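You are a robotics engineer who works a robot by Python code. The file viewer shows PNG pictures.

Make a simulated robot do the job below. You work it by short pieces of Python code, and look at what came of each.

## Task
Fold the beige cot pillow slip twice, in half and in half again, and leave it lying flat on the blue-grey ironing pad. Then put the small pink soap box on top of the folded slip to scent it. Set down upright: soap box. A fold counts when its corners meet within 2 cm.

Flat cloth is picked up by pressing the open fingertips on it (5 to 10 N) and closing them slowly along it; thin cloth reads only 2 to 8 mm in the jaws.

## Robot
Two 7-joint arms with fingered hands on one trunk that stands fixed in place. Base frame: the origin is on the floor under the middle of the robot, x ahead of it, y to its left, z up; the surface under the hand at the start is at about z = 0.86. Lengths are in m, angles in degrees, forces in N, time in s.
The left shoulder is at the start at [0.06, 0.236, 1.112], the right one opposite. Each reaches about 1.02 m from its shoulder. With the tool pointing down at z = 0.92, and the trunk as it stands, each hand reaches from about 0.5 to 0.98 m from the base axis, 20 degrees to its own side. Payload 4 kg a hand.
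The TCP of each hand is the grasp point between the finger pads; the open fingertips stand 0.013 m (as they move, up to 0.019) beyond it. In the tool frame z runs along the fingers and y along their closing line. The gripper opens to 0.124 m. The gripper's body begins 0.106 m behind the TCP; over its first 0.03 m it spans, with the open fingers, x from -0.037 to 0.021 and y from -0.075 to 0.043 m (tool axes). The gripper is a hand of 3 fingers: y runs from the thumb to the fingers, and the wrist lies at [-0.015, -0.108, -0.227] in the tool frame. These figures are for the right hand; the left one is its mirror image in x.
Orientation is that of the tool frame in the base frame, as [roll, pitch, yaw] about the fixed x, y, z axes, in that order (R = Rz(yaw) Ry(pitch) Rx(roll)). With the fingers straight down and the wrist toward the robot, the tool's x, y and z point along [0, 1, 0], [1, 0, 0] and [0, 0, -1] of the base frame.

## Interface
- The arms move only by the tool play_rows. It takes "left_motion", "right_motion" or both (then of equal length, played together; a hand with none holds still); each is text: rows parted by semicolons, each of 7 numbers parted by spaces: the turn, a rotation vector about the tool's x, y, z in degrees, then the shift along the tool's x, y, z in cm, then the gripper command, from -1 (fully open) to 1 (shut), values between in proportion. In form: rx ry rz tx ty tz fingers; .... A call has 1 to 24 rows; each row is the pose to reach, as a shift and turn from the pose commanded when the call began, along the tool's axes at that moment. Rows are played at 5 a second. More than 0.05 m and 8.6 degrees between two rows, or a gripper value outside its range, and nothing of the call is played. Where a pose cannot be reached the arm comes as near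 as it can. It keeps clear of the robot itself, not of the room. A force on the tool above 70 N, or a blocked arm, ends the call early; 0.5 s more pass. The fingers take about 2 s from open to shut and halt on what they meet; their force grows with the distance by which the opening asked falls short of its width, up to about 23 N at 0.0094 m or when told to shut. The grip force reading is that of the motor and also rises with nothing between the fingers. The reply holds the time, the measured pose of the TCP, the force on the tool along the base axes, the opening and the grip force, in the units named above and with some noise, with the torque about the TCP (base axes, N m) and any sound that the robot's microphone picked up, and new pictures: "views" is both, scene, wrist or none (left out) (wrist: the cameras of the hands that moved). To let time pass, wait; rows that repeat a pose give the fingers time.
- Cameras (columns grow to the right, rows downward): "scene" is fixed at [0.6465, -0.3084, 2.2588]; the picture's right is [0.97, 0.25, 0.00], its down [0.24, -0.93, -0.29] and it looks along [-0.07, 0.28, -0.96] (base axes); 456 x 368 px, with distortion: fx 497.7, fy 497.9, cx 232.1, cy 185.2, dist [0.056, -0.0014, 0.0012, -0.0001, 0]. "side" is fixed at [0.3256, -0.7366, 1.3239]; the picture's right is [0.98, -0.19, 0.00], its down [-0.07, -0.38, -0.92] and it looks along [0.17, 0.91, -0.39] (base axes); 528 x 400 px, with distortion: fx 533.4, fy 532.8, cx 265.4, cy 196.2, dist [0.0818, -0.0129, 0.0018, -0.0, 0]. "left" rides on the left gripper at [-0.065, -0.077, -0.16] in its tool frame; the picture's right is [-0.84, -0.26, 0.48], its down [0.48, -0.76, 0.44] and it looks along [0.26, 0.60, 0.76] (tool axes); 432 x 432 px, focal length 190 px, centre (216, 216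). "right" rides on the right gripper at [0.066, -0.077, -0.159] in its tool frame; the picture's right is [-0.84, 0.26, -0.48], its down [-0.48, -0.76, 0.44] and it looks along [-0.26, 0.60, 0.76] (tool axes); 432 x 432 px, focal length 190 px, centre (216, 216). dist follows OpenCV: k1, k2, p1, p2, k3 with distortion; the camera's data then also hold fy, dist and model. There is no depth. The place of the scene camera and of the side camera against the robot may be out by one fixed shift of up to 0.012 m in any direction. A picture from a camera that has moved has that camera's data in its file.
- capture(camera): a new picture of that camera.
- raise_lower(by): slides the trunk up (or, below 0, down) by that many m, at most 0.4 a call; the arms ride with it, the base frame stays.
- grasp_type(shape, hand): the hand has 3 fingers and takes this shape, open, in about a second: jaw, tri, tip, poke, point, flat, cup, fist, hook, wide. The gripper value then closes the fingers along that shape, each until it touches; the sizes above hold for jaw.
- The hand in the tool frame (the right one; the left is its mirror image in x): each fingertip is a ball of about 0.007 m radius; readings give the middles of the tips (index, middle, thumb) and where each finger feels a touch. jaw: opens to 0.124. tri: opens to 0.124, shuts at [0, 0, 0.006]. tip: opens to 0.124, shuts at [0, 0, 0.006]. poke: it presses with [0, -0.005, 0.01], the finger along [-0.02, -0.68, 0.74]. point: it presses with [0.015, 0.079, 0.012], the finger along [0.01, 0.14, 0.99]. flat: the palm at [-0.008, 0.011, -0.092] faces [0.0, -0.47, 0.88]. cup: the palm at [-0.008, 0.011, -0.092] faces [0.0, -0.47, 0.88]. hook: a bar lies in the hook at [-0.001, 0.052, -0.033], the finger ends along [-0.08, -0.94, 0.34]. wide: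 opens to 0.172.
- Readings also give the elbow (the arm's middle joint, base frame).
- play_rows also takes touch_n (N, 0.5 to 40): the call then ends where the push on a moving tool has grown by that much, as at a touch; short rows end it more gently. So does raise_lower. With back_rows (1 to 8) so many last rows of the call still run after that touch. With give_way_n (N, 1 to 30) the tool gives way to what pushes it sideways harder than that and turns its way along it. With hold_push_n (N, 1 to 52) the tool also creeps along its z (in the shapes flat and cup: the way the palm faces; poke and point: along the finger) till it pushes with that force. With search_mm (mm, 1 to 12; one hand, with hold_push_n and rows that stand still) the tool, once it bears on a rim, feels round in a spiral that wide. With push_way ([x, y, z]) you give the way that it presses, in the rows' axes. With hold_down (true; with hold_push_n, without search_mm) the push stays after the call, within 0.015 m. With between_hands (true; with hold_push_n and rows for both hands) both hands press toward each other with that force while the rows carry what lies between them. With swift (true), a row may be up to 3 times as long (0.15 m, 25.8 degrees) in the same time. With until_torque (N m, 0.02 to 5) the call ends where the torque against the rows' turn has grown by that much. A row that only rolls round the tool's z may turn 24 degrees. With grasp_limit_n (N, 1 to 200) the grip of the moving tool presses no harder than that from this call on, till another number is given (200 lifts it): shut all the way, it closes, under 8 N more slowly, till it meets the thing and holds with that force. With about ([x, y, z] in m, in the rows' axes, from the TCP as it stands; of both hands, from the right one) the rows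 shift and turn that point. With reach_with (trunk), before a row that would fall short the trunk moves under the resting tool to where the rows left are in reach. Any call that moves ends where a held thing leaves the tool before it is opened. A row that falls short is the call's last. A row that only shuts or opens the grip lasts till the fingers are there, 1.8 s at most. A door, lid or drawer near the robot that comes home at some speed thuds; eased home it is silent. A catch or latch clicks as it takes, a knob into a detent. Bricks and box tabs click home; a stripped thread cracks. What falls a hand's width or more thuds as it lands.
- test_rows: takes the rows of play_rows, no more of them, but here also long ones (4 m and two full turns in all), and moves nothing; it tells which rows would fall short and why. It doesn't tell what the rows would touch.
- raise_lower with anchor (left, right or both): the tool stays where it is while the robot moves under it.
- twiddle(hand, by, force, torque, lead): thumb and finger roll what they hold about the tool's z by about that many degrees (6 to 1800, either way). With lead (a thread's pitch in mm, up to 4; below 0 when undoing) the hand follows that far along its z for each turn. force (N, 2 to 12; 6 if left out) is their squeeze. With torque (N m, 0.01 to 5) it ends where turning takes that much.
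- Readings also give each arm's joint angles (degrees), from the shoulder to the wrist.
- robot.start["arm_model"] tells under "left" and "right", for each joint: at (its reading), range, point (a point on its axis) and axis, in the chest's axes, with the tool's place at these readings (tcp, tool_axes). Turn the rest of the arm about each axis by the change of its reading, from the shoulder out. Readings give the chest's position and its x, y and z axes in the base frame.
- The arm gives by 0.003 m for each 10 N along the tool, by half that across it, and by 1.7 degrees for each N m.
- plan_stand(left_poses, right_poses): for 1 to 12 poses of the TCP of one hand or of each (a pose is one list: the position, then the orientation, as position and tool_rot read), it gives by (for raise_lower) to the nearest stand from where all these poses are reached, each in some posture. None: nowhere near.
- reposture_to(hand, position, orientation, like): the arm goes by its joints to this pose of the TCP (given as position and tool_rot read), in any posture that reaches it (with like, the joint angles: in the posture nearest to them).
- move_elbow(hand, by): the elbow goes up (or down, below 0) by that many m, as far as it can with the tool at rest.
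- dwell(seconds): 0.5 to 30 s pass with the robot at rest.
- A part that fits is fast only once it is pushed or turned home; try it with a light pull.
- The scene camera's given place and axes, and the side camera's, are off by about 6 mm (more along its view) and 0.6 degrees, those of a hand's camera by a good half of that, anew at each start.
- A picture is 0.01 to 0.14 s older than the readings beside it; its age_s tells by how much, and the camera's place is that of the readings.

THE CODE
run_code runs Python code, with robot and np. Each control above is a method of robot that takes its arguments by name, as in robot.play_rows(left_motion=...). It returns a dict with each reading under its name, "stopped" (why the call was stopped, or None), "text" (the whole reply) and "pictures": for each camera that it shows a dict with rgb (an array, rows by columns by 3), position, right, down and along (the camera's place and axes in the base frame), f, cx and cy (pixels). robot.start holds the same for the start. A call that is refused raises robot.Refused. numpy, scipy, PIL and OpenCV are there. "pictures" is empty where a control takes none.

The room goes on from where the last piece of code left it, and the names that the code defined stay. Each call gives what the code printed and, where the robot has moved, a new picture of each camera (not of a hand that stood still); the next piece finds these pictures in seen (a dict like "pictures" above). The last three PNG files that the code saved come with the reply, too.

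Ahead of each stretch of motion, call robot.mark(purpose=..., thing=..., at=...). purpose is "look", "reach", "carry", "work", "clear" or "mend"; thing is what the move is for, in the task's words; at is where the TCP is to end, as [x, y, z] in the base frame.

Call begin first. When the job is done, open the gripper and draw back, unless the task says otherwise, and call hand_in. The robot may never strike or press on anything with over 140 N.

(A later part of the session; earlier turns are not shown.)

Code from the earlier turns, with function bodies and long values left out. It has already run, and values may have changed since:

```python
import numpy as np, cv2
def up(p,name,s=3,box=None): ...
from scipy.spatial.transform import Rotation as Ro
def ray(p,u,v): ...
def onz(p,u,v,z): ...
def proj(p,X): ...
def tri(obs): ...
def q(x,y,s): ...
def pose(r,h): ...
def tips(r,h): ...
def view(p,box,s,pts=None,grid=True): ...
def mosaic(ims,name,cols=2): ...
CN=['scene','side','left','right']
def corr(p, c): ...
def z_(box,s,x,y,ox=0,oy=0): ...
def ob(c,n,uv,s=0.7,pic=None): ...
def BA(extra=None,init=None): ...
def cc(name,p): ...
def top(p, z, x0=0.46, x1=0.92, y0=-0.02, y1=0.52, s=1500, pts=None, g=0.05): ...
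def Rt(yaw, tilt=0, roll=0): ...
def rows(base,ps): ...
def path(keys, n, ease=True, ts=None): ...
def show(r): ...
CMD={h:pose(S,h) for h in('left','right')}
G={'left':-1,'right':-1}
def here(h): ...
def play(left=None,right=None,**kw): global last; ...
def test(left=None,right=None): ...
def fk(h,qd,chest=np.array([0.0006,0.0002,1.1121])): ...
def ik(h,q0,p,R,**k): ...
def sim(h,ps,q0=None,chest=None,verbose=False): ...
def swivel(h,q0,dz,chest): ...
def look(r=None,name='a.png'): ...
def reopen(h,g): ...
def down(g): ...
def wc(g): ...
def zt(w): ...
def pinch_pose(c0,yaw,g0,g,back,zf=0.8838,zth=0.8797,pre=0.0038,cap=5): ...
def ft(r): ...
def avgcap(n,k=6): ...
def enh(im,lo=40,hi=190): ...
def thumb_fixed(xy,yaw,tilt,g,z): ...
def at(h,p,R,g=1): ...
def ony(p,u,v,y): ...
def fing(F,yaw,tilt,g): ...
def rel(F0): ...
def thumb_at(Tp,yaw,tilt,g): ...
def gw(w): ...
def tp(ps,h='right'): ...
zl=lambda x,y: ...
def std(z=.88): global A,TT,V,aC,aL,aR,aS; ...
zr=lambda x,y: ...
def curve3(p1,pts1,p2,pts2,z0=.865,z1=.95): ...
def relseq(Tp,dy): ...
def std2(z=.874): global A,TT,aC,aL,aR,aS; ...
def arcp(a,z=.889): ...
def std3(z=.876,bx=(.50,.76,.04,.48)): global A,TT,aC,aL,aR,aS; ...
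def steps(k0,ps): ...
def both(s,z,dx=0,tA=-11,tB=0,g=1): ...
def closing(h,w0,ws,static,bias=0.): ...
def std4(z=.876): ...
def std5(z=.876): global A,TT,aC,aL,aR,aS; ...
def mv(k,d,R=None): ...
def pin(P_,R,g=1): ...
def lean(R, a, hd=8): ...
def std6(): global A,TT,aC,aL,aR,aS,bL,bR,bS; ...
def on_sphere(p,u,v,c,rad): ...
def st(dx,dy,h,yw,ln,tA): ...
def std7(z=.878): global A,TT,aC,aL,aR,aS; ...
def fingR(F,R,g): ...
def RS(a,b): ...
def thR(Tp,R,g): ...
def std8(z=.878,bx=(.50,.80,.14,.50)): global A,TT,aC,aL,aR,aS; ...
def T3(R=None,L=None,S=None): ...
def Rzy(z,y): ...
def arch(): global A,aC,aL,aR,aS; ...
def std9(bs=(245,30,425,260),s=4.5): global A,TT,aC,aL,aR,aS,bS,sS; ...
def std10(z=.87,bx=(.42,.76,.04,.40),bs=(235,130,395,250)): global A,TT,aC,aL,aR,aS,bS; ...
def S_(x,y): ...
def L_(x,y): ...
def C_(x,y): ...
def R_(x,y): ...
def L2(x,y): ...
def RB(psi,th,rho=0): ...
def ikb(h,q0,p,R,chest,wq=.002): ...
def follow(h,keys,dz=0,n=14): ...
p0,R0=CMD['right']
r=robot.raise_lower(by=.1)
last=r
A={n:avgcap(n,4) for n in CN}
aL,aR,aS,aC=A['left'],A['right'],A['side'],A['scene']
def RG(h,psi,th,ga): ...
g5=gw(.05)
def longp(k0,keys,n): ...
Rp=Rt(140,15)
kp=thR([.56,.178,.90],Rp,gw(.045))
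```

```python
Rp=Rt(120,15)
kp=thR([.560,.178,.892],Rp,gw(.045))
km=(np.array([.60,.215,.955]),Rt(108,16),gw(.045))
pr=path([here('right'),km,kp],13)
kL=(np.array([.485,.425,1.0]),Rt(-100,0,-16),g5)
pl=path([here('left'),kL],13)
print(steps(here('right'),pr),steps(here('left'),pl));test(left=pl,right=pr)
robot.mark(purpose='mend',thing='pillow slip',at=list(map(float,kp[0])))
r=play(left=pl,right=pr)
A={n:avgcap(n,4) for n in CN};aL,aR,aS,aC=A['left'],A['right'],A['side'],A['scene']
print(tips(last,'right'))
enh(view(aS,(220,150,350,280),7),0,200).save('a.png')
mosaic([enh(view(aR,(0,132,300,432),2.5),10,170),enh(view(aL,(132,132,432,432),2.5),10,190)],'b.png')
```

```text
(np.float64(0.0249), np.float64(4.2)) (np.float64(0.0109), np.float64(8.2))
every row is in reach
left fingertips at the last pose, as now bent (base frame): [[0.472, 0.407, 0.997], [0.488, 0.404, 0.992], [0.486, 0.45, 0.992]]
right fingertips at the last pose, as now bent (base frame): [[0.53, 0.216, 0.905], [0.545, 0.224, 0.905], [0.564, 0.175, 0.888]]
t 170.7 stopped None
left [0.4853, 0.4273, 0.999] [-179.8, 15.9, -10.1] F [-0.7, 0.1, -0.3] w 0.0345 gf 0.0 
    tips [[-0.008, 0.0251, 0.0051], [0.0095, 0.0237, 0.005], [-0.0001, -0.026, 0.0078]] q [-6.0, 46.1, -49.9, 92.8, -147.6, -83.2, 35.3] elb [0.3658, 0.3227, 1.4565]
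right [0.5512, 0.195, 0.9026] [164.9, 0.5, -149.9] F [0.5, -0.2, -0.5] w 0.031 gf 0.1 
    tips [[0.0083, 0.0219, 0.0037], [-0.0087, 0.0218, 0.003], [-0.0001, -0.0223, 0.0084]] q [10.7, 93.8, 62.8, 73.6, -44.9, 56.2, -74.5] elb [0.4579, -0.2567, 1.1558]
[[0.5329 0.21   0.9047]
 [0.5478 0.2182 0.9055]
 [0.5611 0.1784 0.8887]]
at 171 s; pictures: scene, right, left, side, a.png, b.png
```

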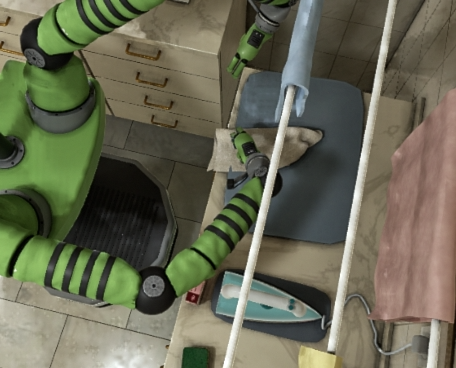

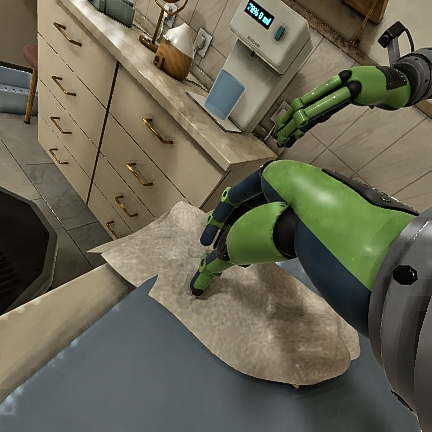

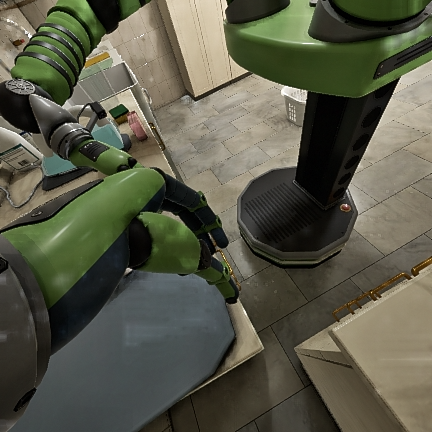

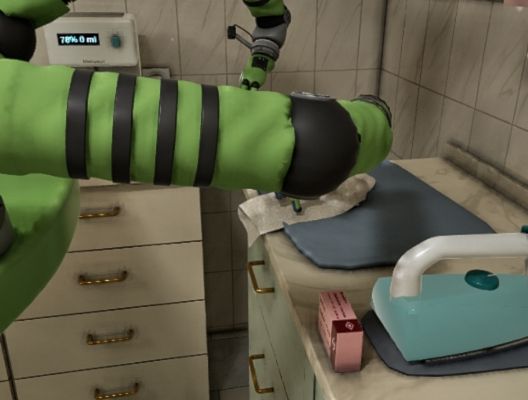

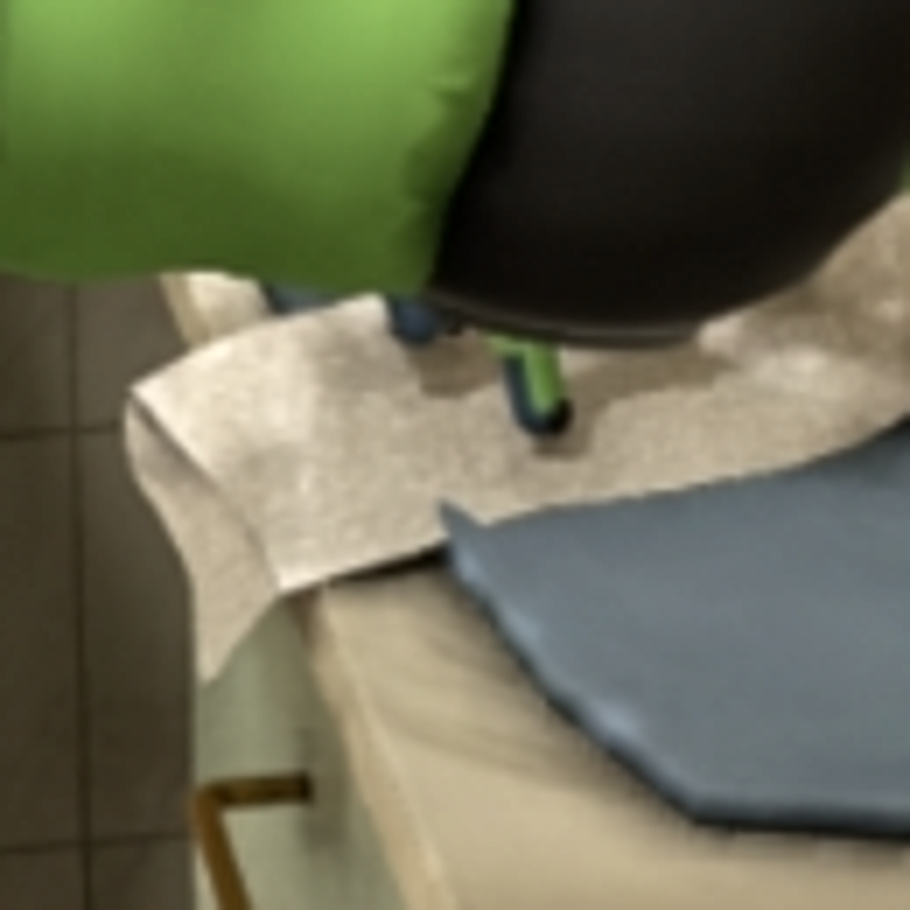

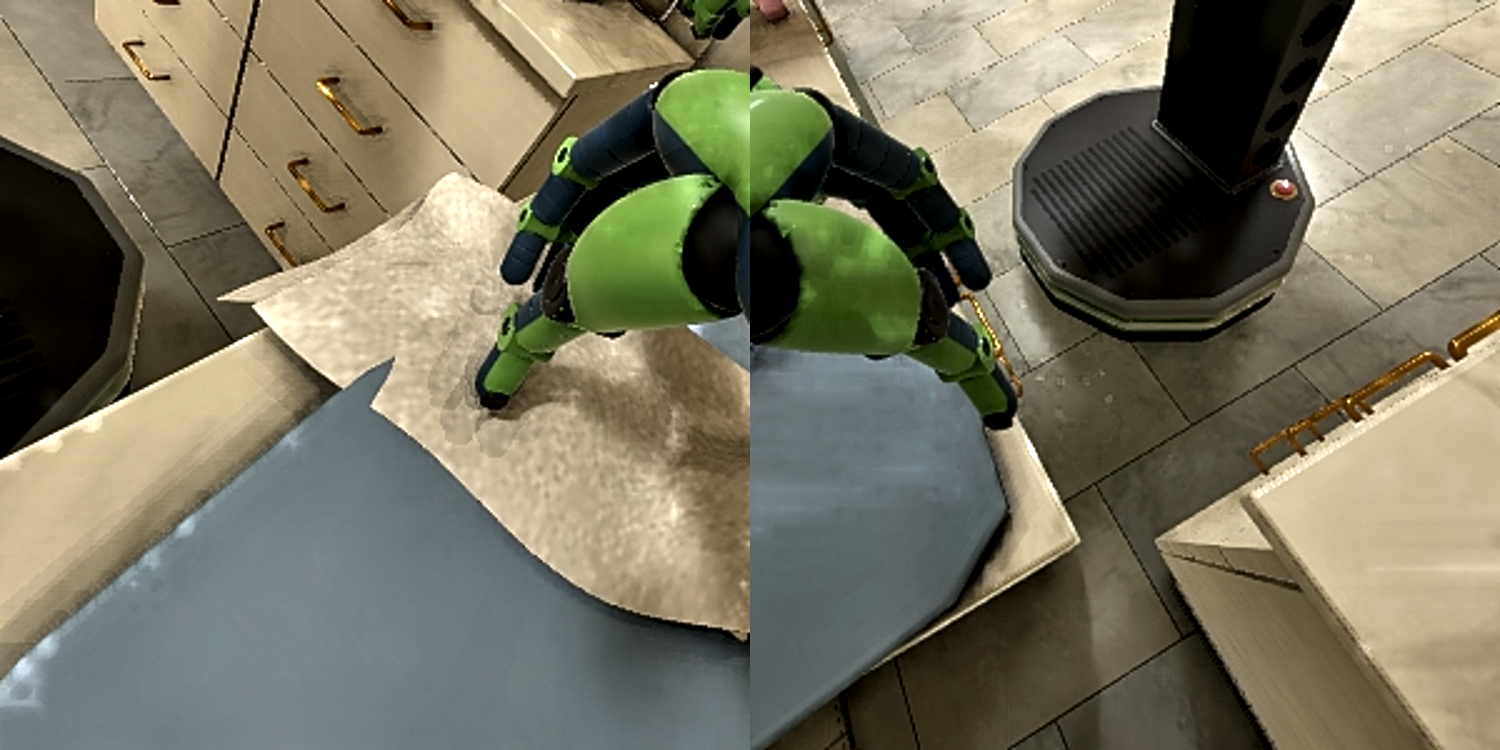

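```python
p0,R0=CMD['right'];g=G['right']
robot.mark(purpose='work',thing='pillow slip',at=[float(p0[0]-.024),float(p0[1]-.003),float(p0[2]-.009)])
r=play(right=[(p0+[0,0,-d],R0,g) for d in(.004,.007,.009,.011,.013,.015)],touch_n=2.5)
print(tips(last,'right'))
if r['stopped']:
    p0,R0=CMD['right']
    d=np.array([-.0238,-.003,0])
    pw=R0.T@np.array([0,0,-1.])
    r=play(right=[(p0+d*t,R0,g) for t in(.1,.25,.45,.65,.85,1.)],hold_push_n=2.5,push_way=[float(x) for x in pw])
    print(tips(last,'right'))
A={n:avgcap(n,4) for n in CN};aL,aR,aS,aC=A['left'],A['right'],A['side'],A['scene']
enh(view(aS,(220,150,350,280),7),0,200).save('a.png')
enh(view(aR,(50,170,300,400),4),10,170).save('b.png')
enh(top(aC,.87,.42,.82,.08,.40,2600,None,.02),10,200).save('c.png')
```

```text
t 172.3 stopped stopped in row 6 (right hand): the force on the tool changed by as much as was asked; the commanded pose now lies on the row's line, as far along as the tool got
left [0.4854, 0.4274, 0.999] [-179.8, 15.9, -10.0] F [-1.1, -0.4, 0.4] w 0.0345 gf 0.1 
    tips [[-0.008, 0.0251, 0.0051], [0.0095, 0.0237, 0.005], [-0.0001, -0.026, 0.0078]] q [-5.9, 46.1, -49.9, 92.7, -147.6, -83.2, 35.4] elb [0.3658, 0.3227, 1.4565]
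right [0.5506, 0.1948, 0.8933] [165.0, 0.4, -149.9] F [-0.1, 0.2, 1.8] w 0.0311 gf 0.1 
    tips [[0.0083, 0.0219, 0.0037], [-0.0087, 0.0218, 0.003], [-0.0001, -0.0223, 0.0084]] q [10.7, 94.5, 62.2, 73.1, -44.9, 55.9, -75.2] elb [0.4525, -0.2579, 1.156]
[[0.5323 0.2098 0.8953]
 [0.5472 0.218  0.8961]
 [0.5605 0.1781 0.8794]]
t 173.9 stopped None
left [0.4853, 0.4273, 0.9991] [-179.8, 15.9, -10.0] F [0.1, 0.1, 0.2] w 0.0345 gf 0.1 
    tips [[-0.008, 0.0251, 0.0051], [0.0095, 0.0237, 0.005], [-0.0001, -0.026, 0.0078]] q [-5.9, 46.1, -49.9, 92.7, -147.6, -83.2, 35.3] elb [0.3658, 0.3227, 1.4565]
right [0.5281, 0.1911, 0.894] [165.0, 0.5, -149.9] F [0.7, 0.2, 0.9] w 0.0311 gf 0.1 
    tips [[0.0083, 0.0219, 0.0037], [-0.0087, 0.0218, 0.003], [0.001, -0.0232, 0.008]] q [12.5, 93.0, 60.8, 79.2, -45.7, 52.4, -72.7] elb [0.454, -0.2719, 1.1578]
[[0.5098 0.2061 0.896 ]
 [0.5247 0.2143 0.8968]
 [0.5375 0.1731 0.8803]]
at 174 s; pictures: scene, right, side, a.png, b.png, c.png
```

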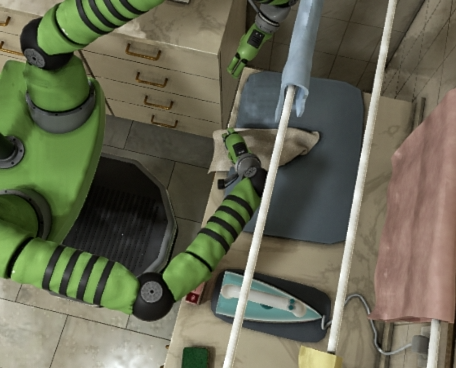

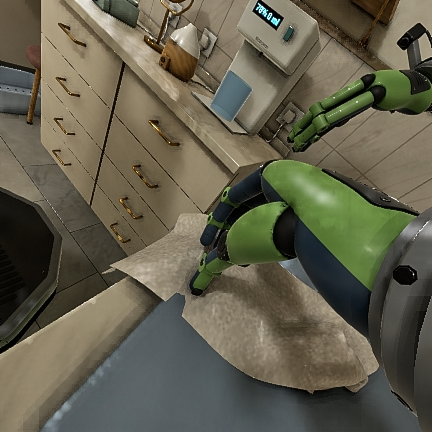

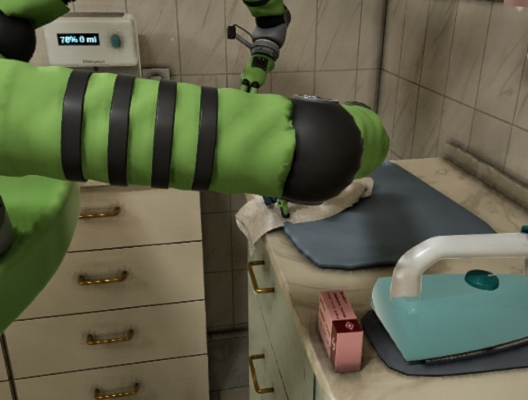

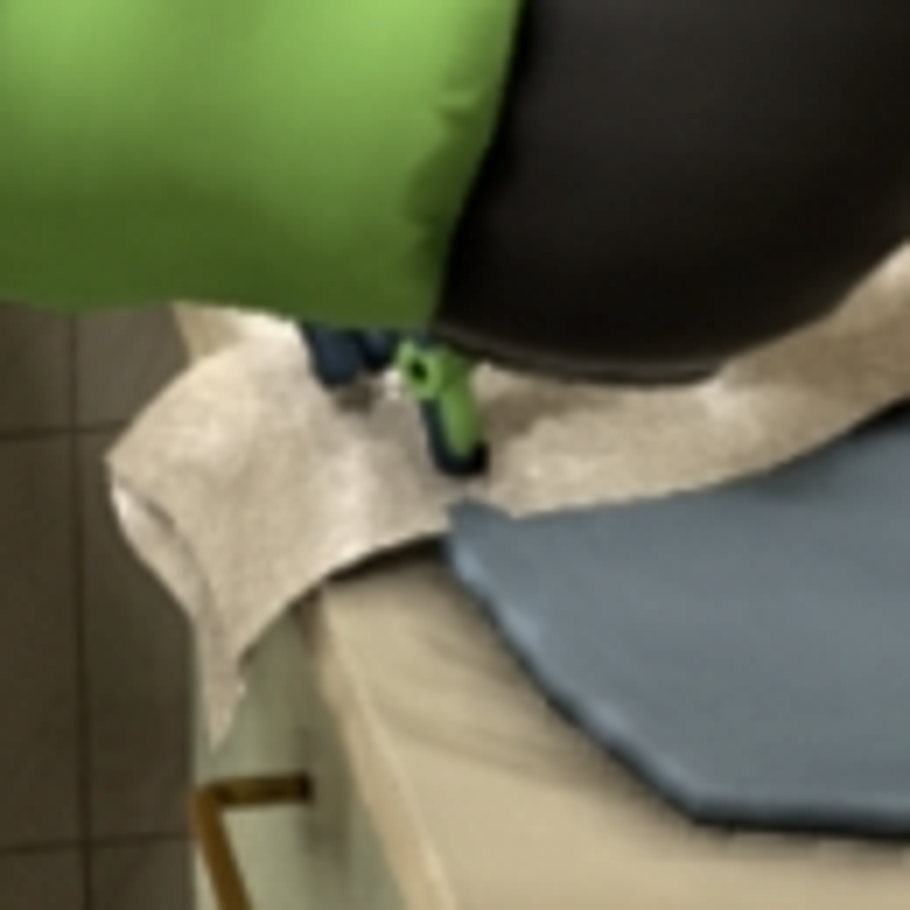

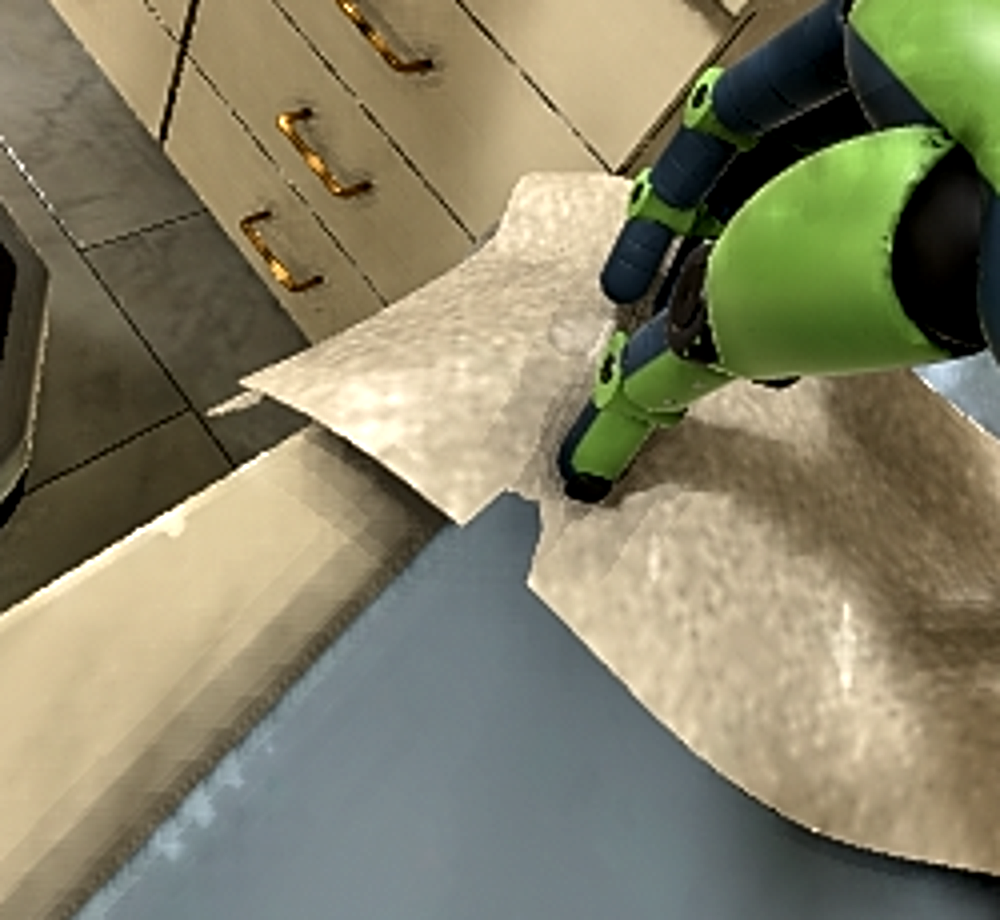

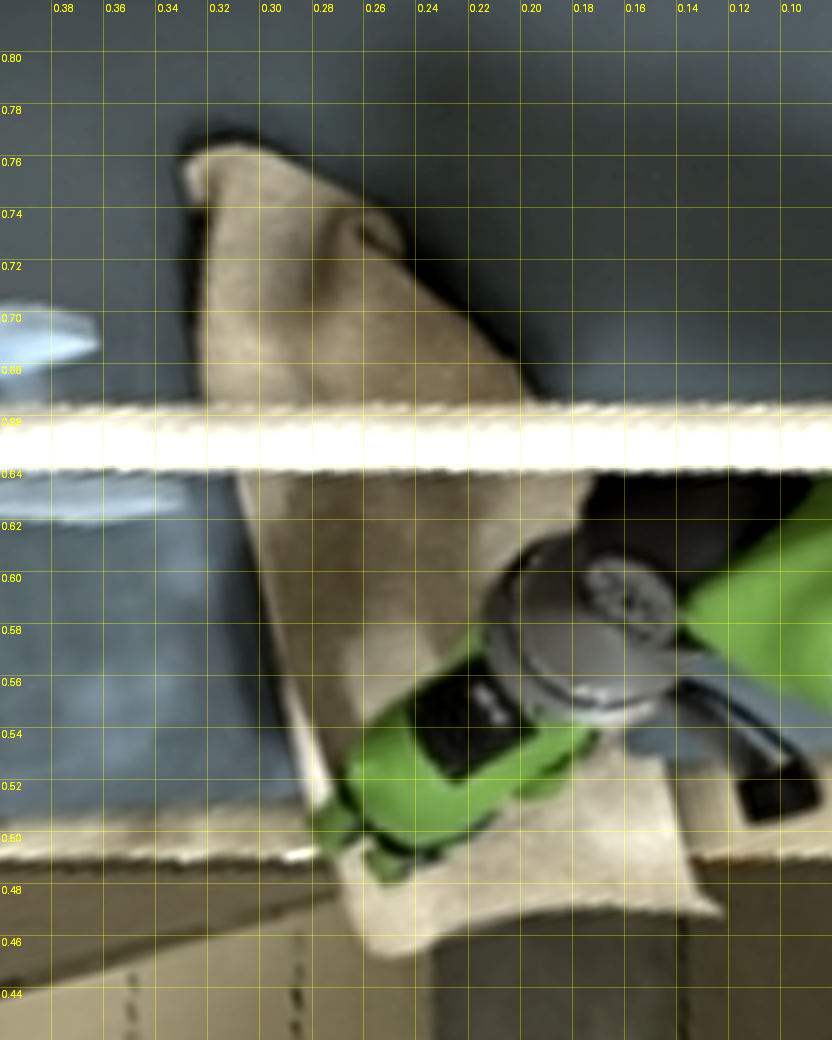

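```python
def Z(p,box,s,x,y,ox=0): return (p,(x-ox)/s+box[0]-.5,y/s+box[1]-.5)
bs=(220,150);br=(50,170)
NR=tri([Z(aS,bs,7,238,665),Z(aR,br,4,240,383)]);FR=tri([Z(aS,bs,7,213,748),Z(aR,br,4,207,414)])
print(NR,FR,np.linalg.norm(NR[0]-FR[0]))
print(tri([Z(aS,bs,7,107,460),Z(aR,br,4,520,176)]))
print(tri([Z(aS,bs,7,245,690),Z(aR,br,4,262,403)]))
aS=avgcap('side',8);aR=avgcap('right',8)
mosaic([enh(view(aS,(228,190,290,265),12),20,210),enh(view(aR,(90,245,150,295),13),10,170)],'a.png')
```

```text
(array([0.4675, 0.1381, 0.8387]), [0.0002, 0.0002]) (array([0.4614, 0.1384, 0.813 ]), [0.0009, 0.0009]) 0.02637830931432382
(array([0.4483, 0.2498, 0.8481]), [0.0019, 0.0019])
(array([0.4707, 0.1445, 0.827 ]), [0.0002, 0.0002])
at 174 s; pictures: a.png
```

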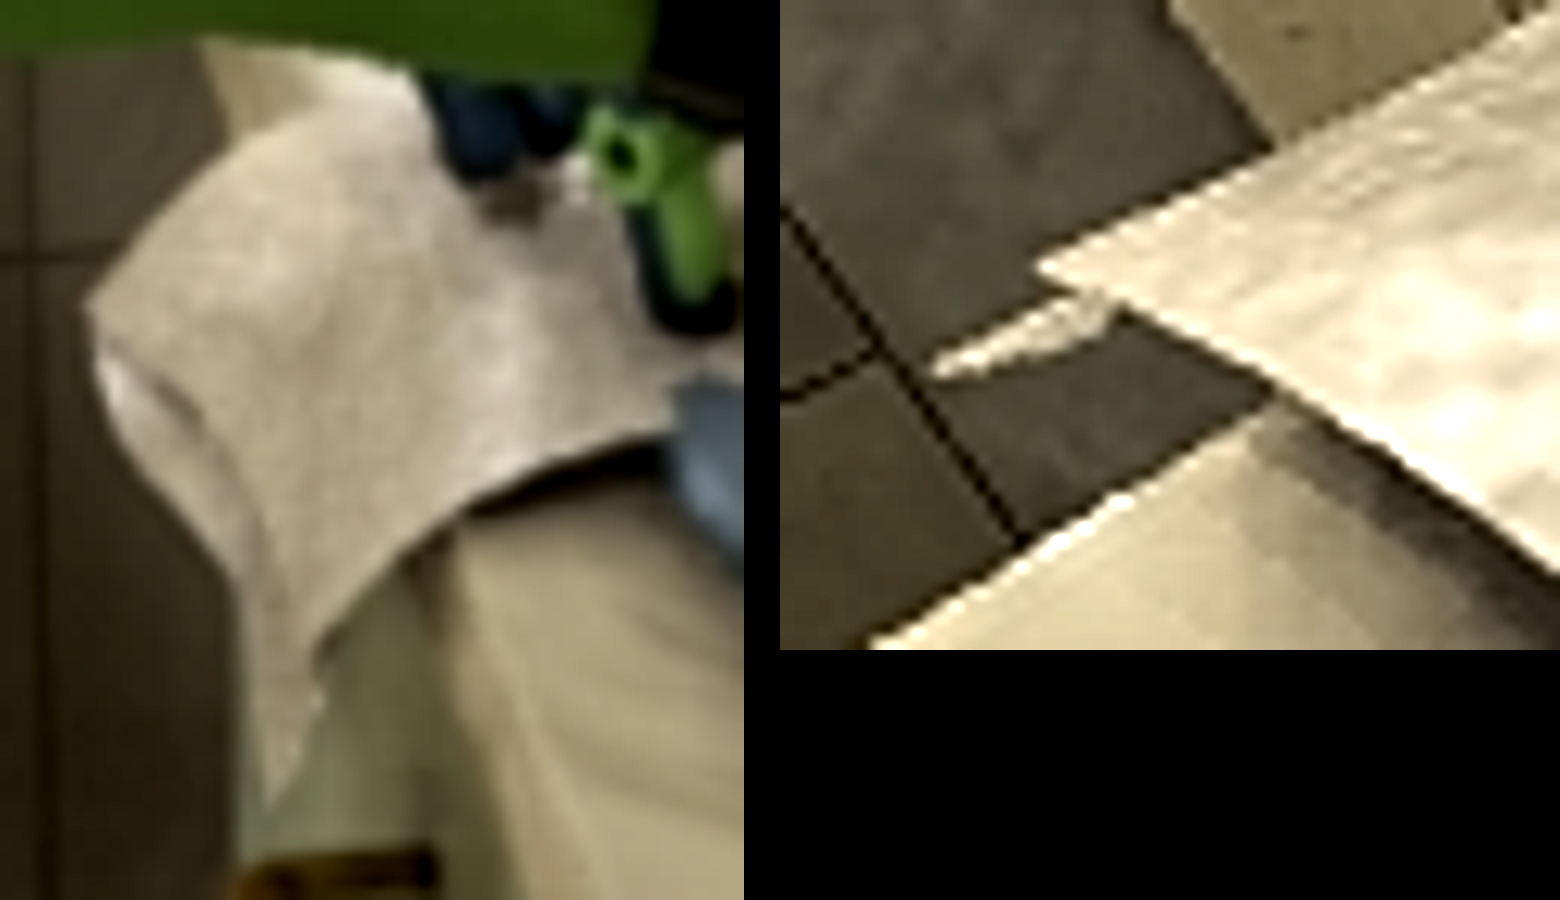

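```python
p0,R0=CMD['right'];g=G['right'];g6=gw(.058);Rp=Rt(122,23)
T0=tips(last,'right')[2]
ks=[here('right'),thR(T0+[.002,.002,.010],Rt(120,17),g),thR([.553,.196,.897],Rp,g6),thR([.558,.200,.889],Rp,g6)]
pr=path(ks,6,ts=[0,.3,.75,1],ease=False);print(steps(here('right'),pr));test(right=pr)
robot.mark(purpose='mend',thing='pillow slip',at=list(map(float,ks[-1][0])))
r=play(right=pr);print(tips(last,'right'))
p0,R0=CMD['right'];g=g6
r=play(right=[(p0+[0,0,-d],R0,g) for d in(.003,.006,.008,.010,.012,.014)],touch_n=3.5)
print(tips(last,'right'))
A={n:avgcap(n,4) for n in('side','right')};aR,aS=A['right'],A['side']
enh(view(aS,(220,150,350,280),7),0,200).save('a.png')
enh(view(aR,(50,170,300,400),4),10,170).save('b.png')
```

```text
(np.float64(0.0132), np.float64(2.3))
every row is in reach
right fingertips at the last pose, as now bent (base frame): [[0.526, 0.236, 0.91], [0.541, 0.245, 0.91], [0.553, 0.206, 0.889]]
t 175.8 stopped None
left [0.4853, 0.4274, 0.9991] [-179.8, 15.9, -10.0] F [0.8, 0.4, 0.0] w 0.0345 gf 0.0 
    tips [[-0.008, 0.0251, 0.0051], [0.0095, 0.0237, 0.005], [-0.0001, -0.026, 0.0078]] q [-6.0, 46.1, -49.9, 92.8, -147.6, -83.2, 35.3] elb [0.3658, 0.3227, 1.4565]
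right [0.5427, 0.2228, 0.905] [156.9, -0.4, -148.1] F [-0.6, 0.2, -1.1] w 0.0439 gf 0.0 
    tips [[0.0084, 0.029, 0.0049], [-0.0094, 0.0301, 0.0047], [0.0004, -0.0303, 0.0076]] q [9.7, 98.9, 66.1, 67.8, -39.8, 59.7, -80.8] elb [0.4502, -0.2392, 1.1337]
[[0.5205 0.2427 0.9119]
 [0.5351 0.2529 0.9124]
 [0.5554 0.2014 0.8861]]
t 177.3 stopped stopped in row 5 (right hand): the force on the tool changed by as much as was asked; the commanded pose now lies on the row's line, as far along as the tool got
left [0.4854, 0.4274, 0.999] [-179.8, 15.9, -10.0] F [-0.9, 0.6, -0.8] w 0.0345 gf 0.1 
    tips [[-0.008, 0.0251, 0.0051], [0.0095, 0.0237, 0.005], [-0.0001, -0.026, 0.0078]] q [-5.9, 46.1, -49.9, 92.7, -147.6, -83.2, 35.3] elb [0.3658, 0.3227, 1.4565]
right [0.5447, 0.2203, 0.8988] [156.9, -0.4, -148.1] F [0.7, -0.7, 0.0] w 0.0417 gf 0.0 
    tips [[0.0084, 0.029, 0.0049], [-0.0094, 0.0301, 0.0047], [-0.0005, -0.0276, 0.0068]] q [9.9, 99.3, 65.8, 67.3, -39.8, 59.7, -81.4] elb [0.451, -0.2378, 1.1266]
[[0.5225 0.2402 0.9057]
 [0.5371 0.2504 0.9062]
 [0.557  0.2012 0.8817]]
at 177 s; pictures: scene, right, side, a.png, b.png
```

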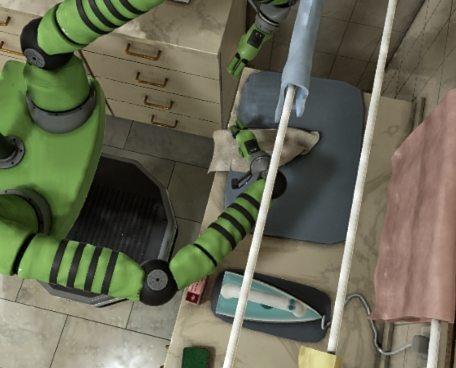

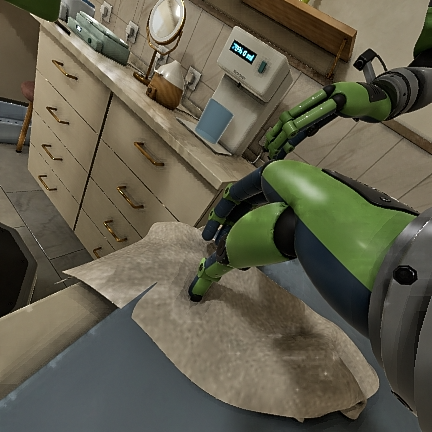

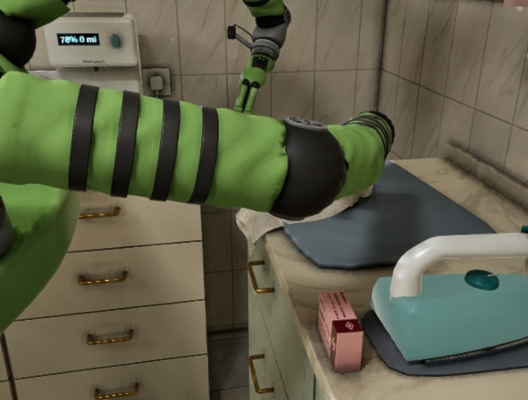

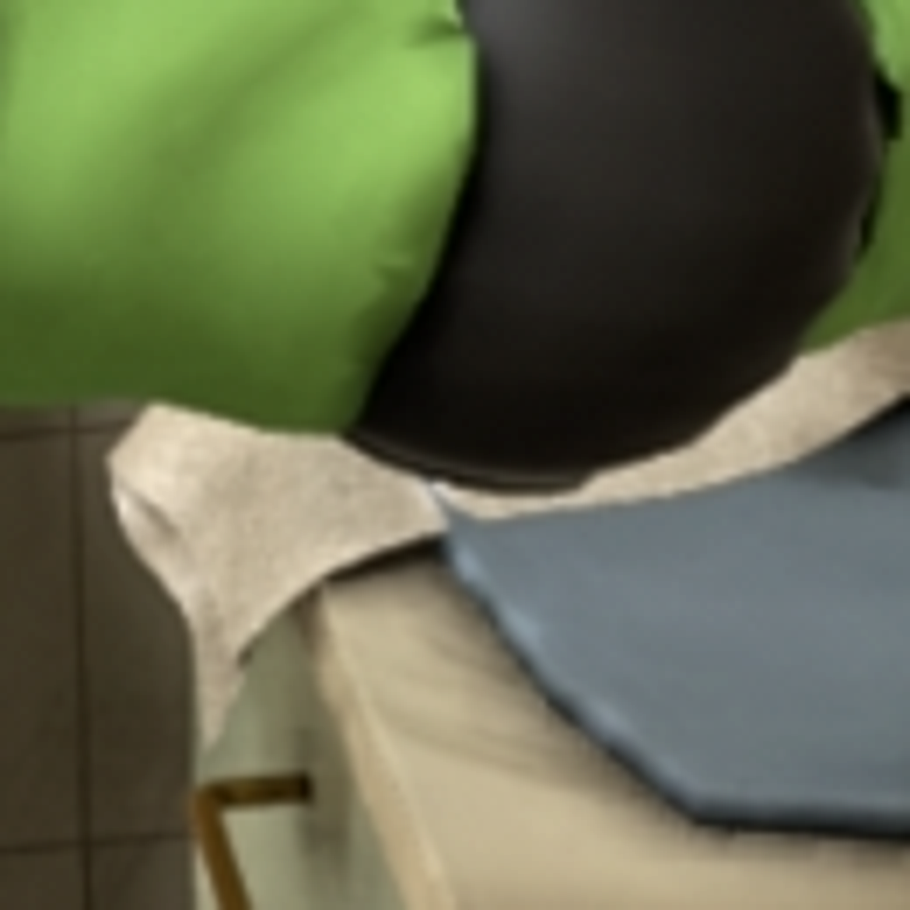

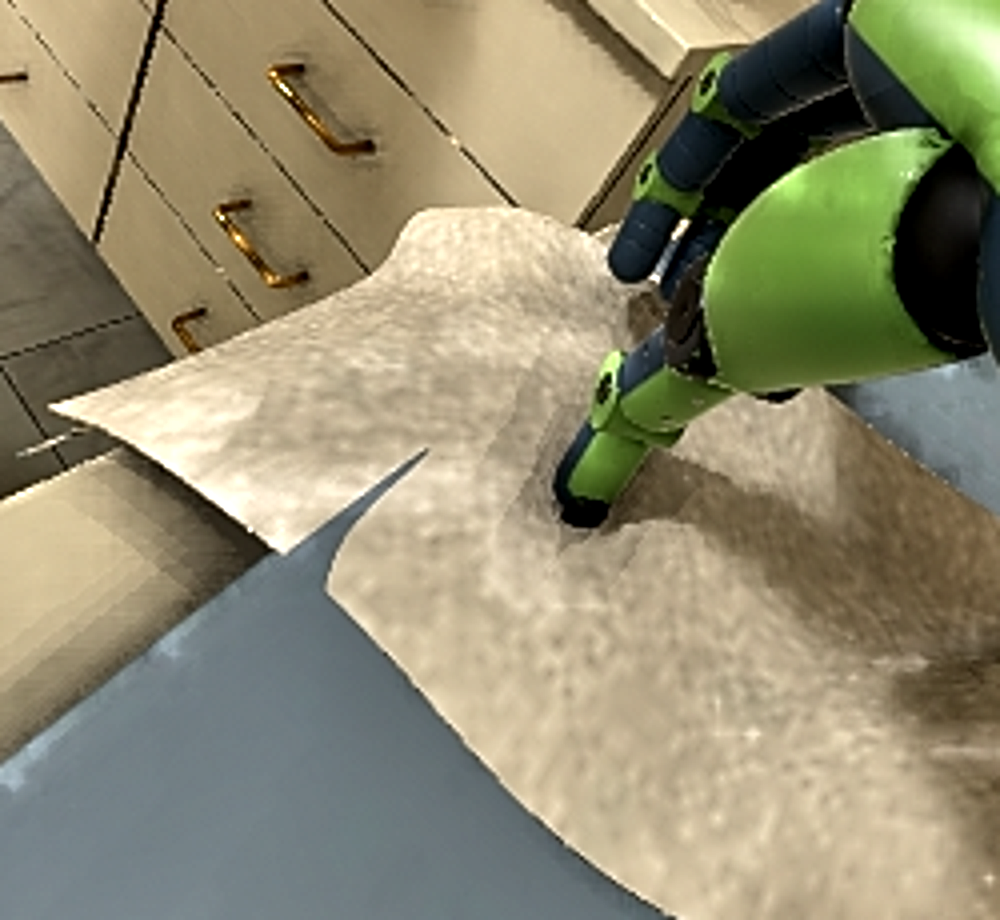

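```python
p0,R0=CMD['right'];g=G['right']
d=np.array([-.015,-.002,0]);pw=R0.T@np.array([0,0,-1.])
robot.mark(purpose='work',thing='pillow slip',at=list(map(float,p0+d)))
r=play(right=[(p0+d*t,R0,g) for t in(0,.1,.3,.55,.8,1.)],hold_push_n=3.5,push_way=[float(x) for x in pw])
print(tips(last,'right'))
A={n:avgcap(n,5) for n in('side','right','scene')};aR,aS,aC=A['right'],A['side'],A['scene']
bs=(228,190,290,270);br=(40,205,200,325)
mosaic([enh(view(aS,bs,10),20,210),enh(view(aR,br,6),10,170)],'a.png')
```

```text
t 179.1 stopped None
left [0.4852, 0.4275, 0.9991] [-179.8, 15.9, -10.0] F [0.0, 0.2, -1.0] w 0.0345 gf 0.1 
    tips [[-0.008, 0.0251, 0.0051], [0.0095, 0.0237, 0.005], [-0.0001, -0.026, 0.0078]] q [-5.9, 46.1, -49.9, 92.7, -147.6, -83.2, 35.3] elb [0.3658, 0.3227, 1.4565]
right [0.5305, 0.2207, 0.8977] [157.0, -0.2, -148.1] F [0.2, 2.1, 4.1] w 0.0457 gf 0.1 
    tips [[0.0084, 0.029, 0.0049], [-0.0094, 0.0301, 0.0047], [-0.0004, -0.0302, 0.0075]] q [11.2, 98.6, 64.9, 71.4, -40.2, 57.2, -80.1] elb [0.4482, -0.2487, 1.129]
[[0.5083 0.2406 0.9046]
 [0.5229 0.2508 0.9051]
 [0.5439 0.1998 0.879 ]]
at 179 s; pictures: scene, right, side, a.png
```

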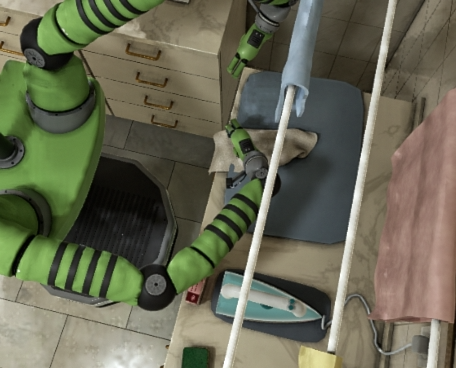

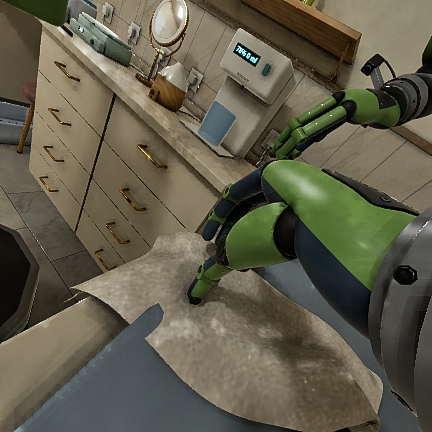

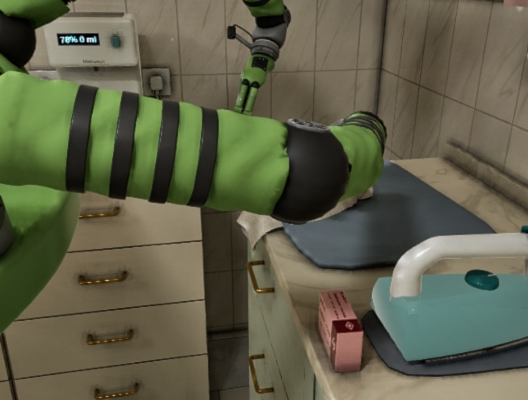

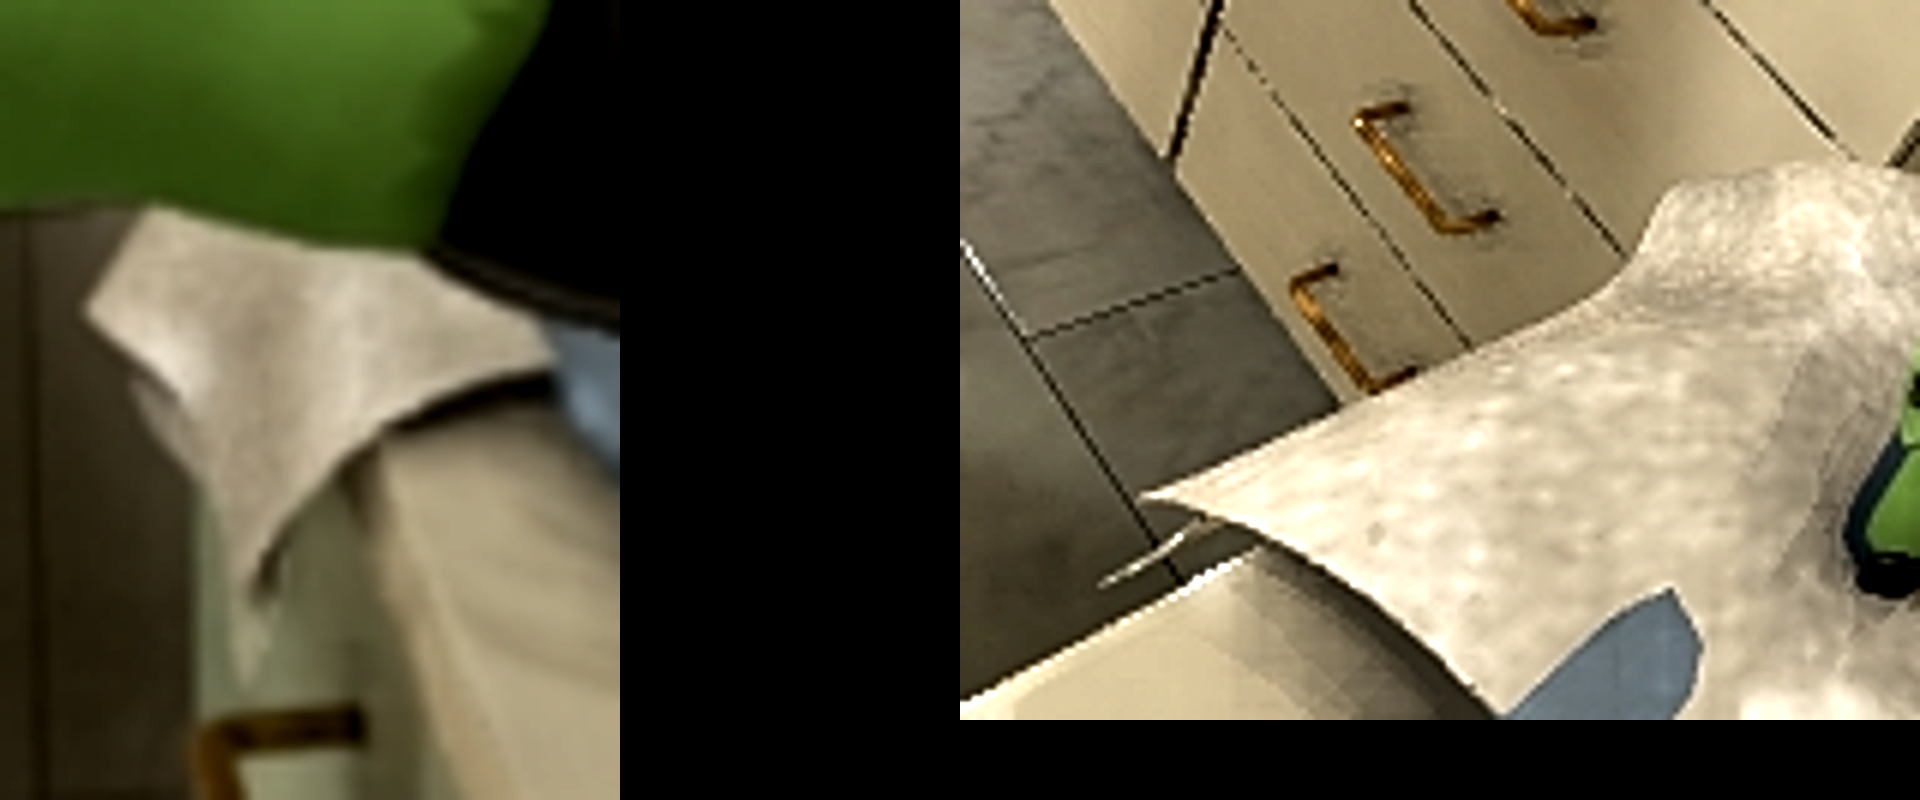

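```python
NR=tri([Z(aS,bs,10,243,618),Z(aR,br,6,1138,497,960)]);FR=tri([Z(aS,bs,10,248,692),Z(aR,br,6,1098,587,960)])
print(NR,FR,np.linalg.norm(NR[0]-FR[0]))
print(tri([Z(aS,bs,10,85,315),Z(aR,br,6,1672,188,960)]))
aS=avgcap('side',10)
enh(view(aS,(238,225,275,270),22),50,190).save('a.png')
enh(top(aC,.86,.42,.82,.08,.40,2600,None,.02),10,200).save('b.png')
```

```text
(array([0.4633, 0.1394, 0.8246]), [0.0014, 0.0014]) (array([0.4652, 0.1359, 0.8091]), [0.0006, 0.0006]) 0.01599900546679702
(array([0.4501, 0.2509, 0.8347]), [0.0012, 0.0012])
at 179 s; pictures: a.png, b.png
```

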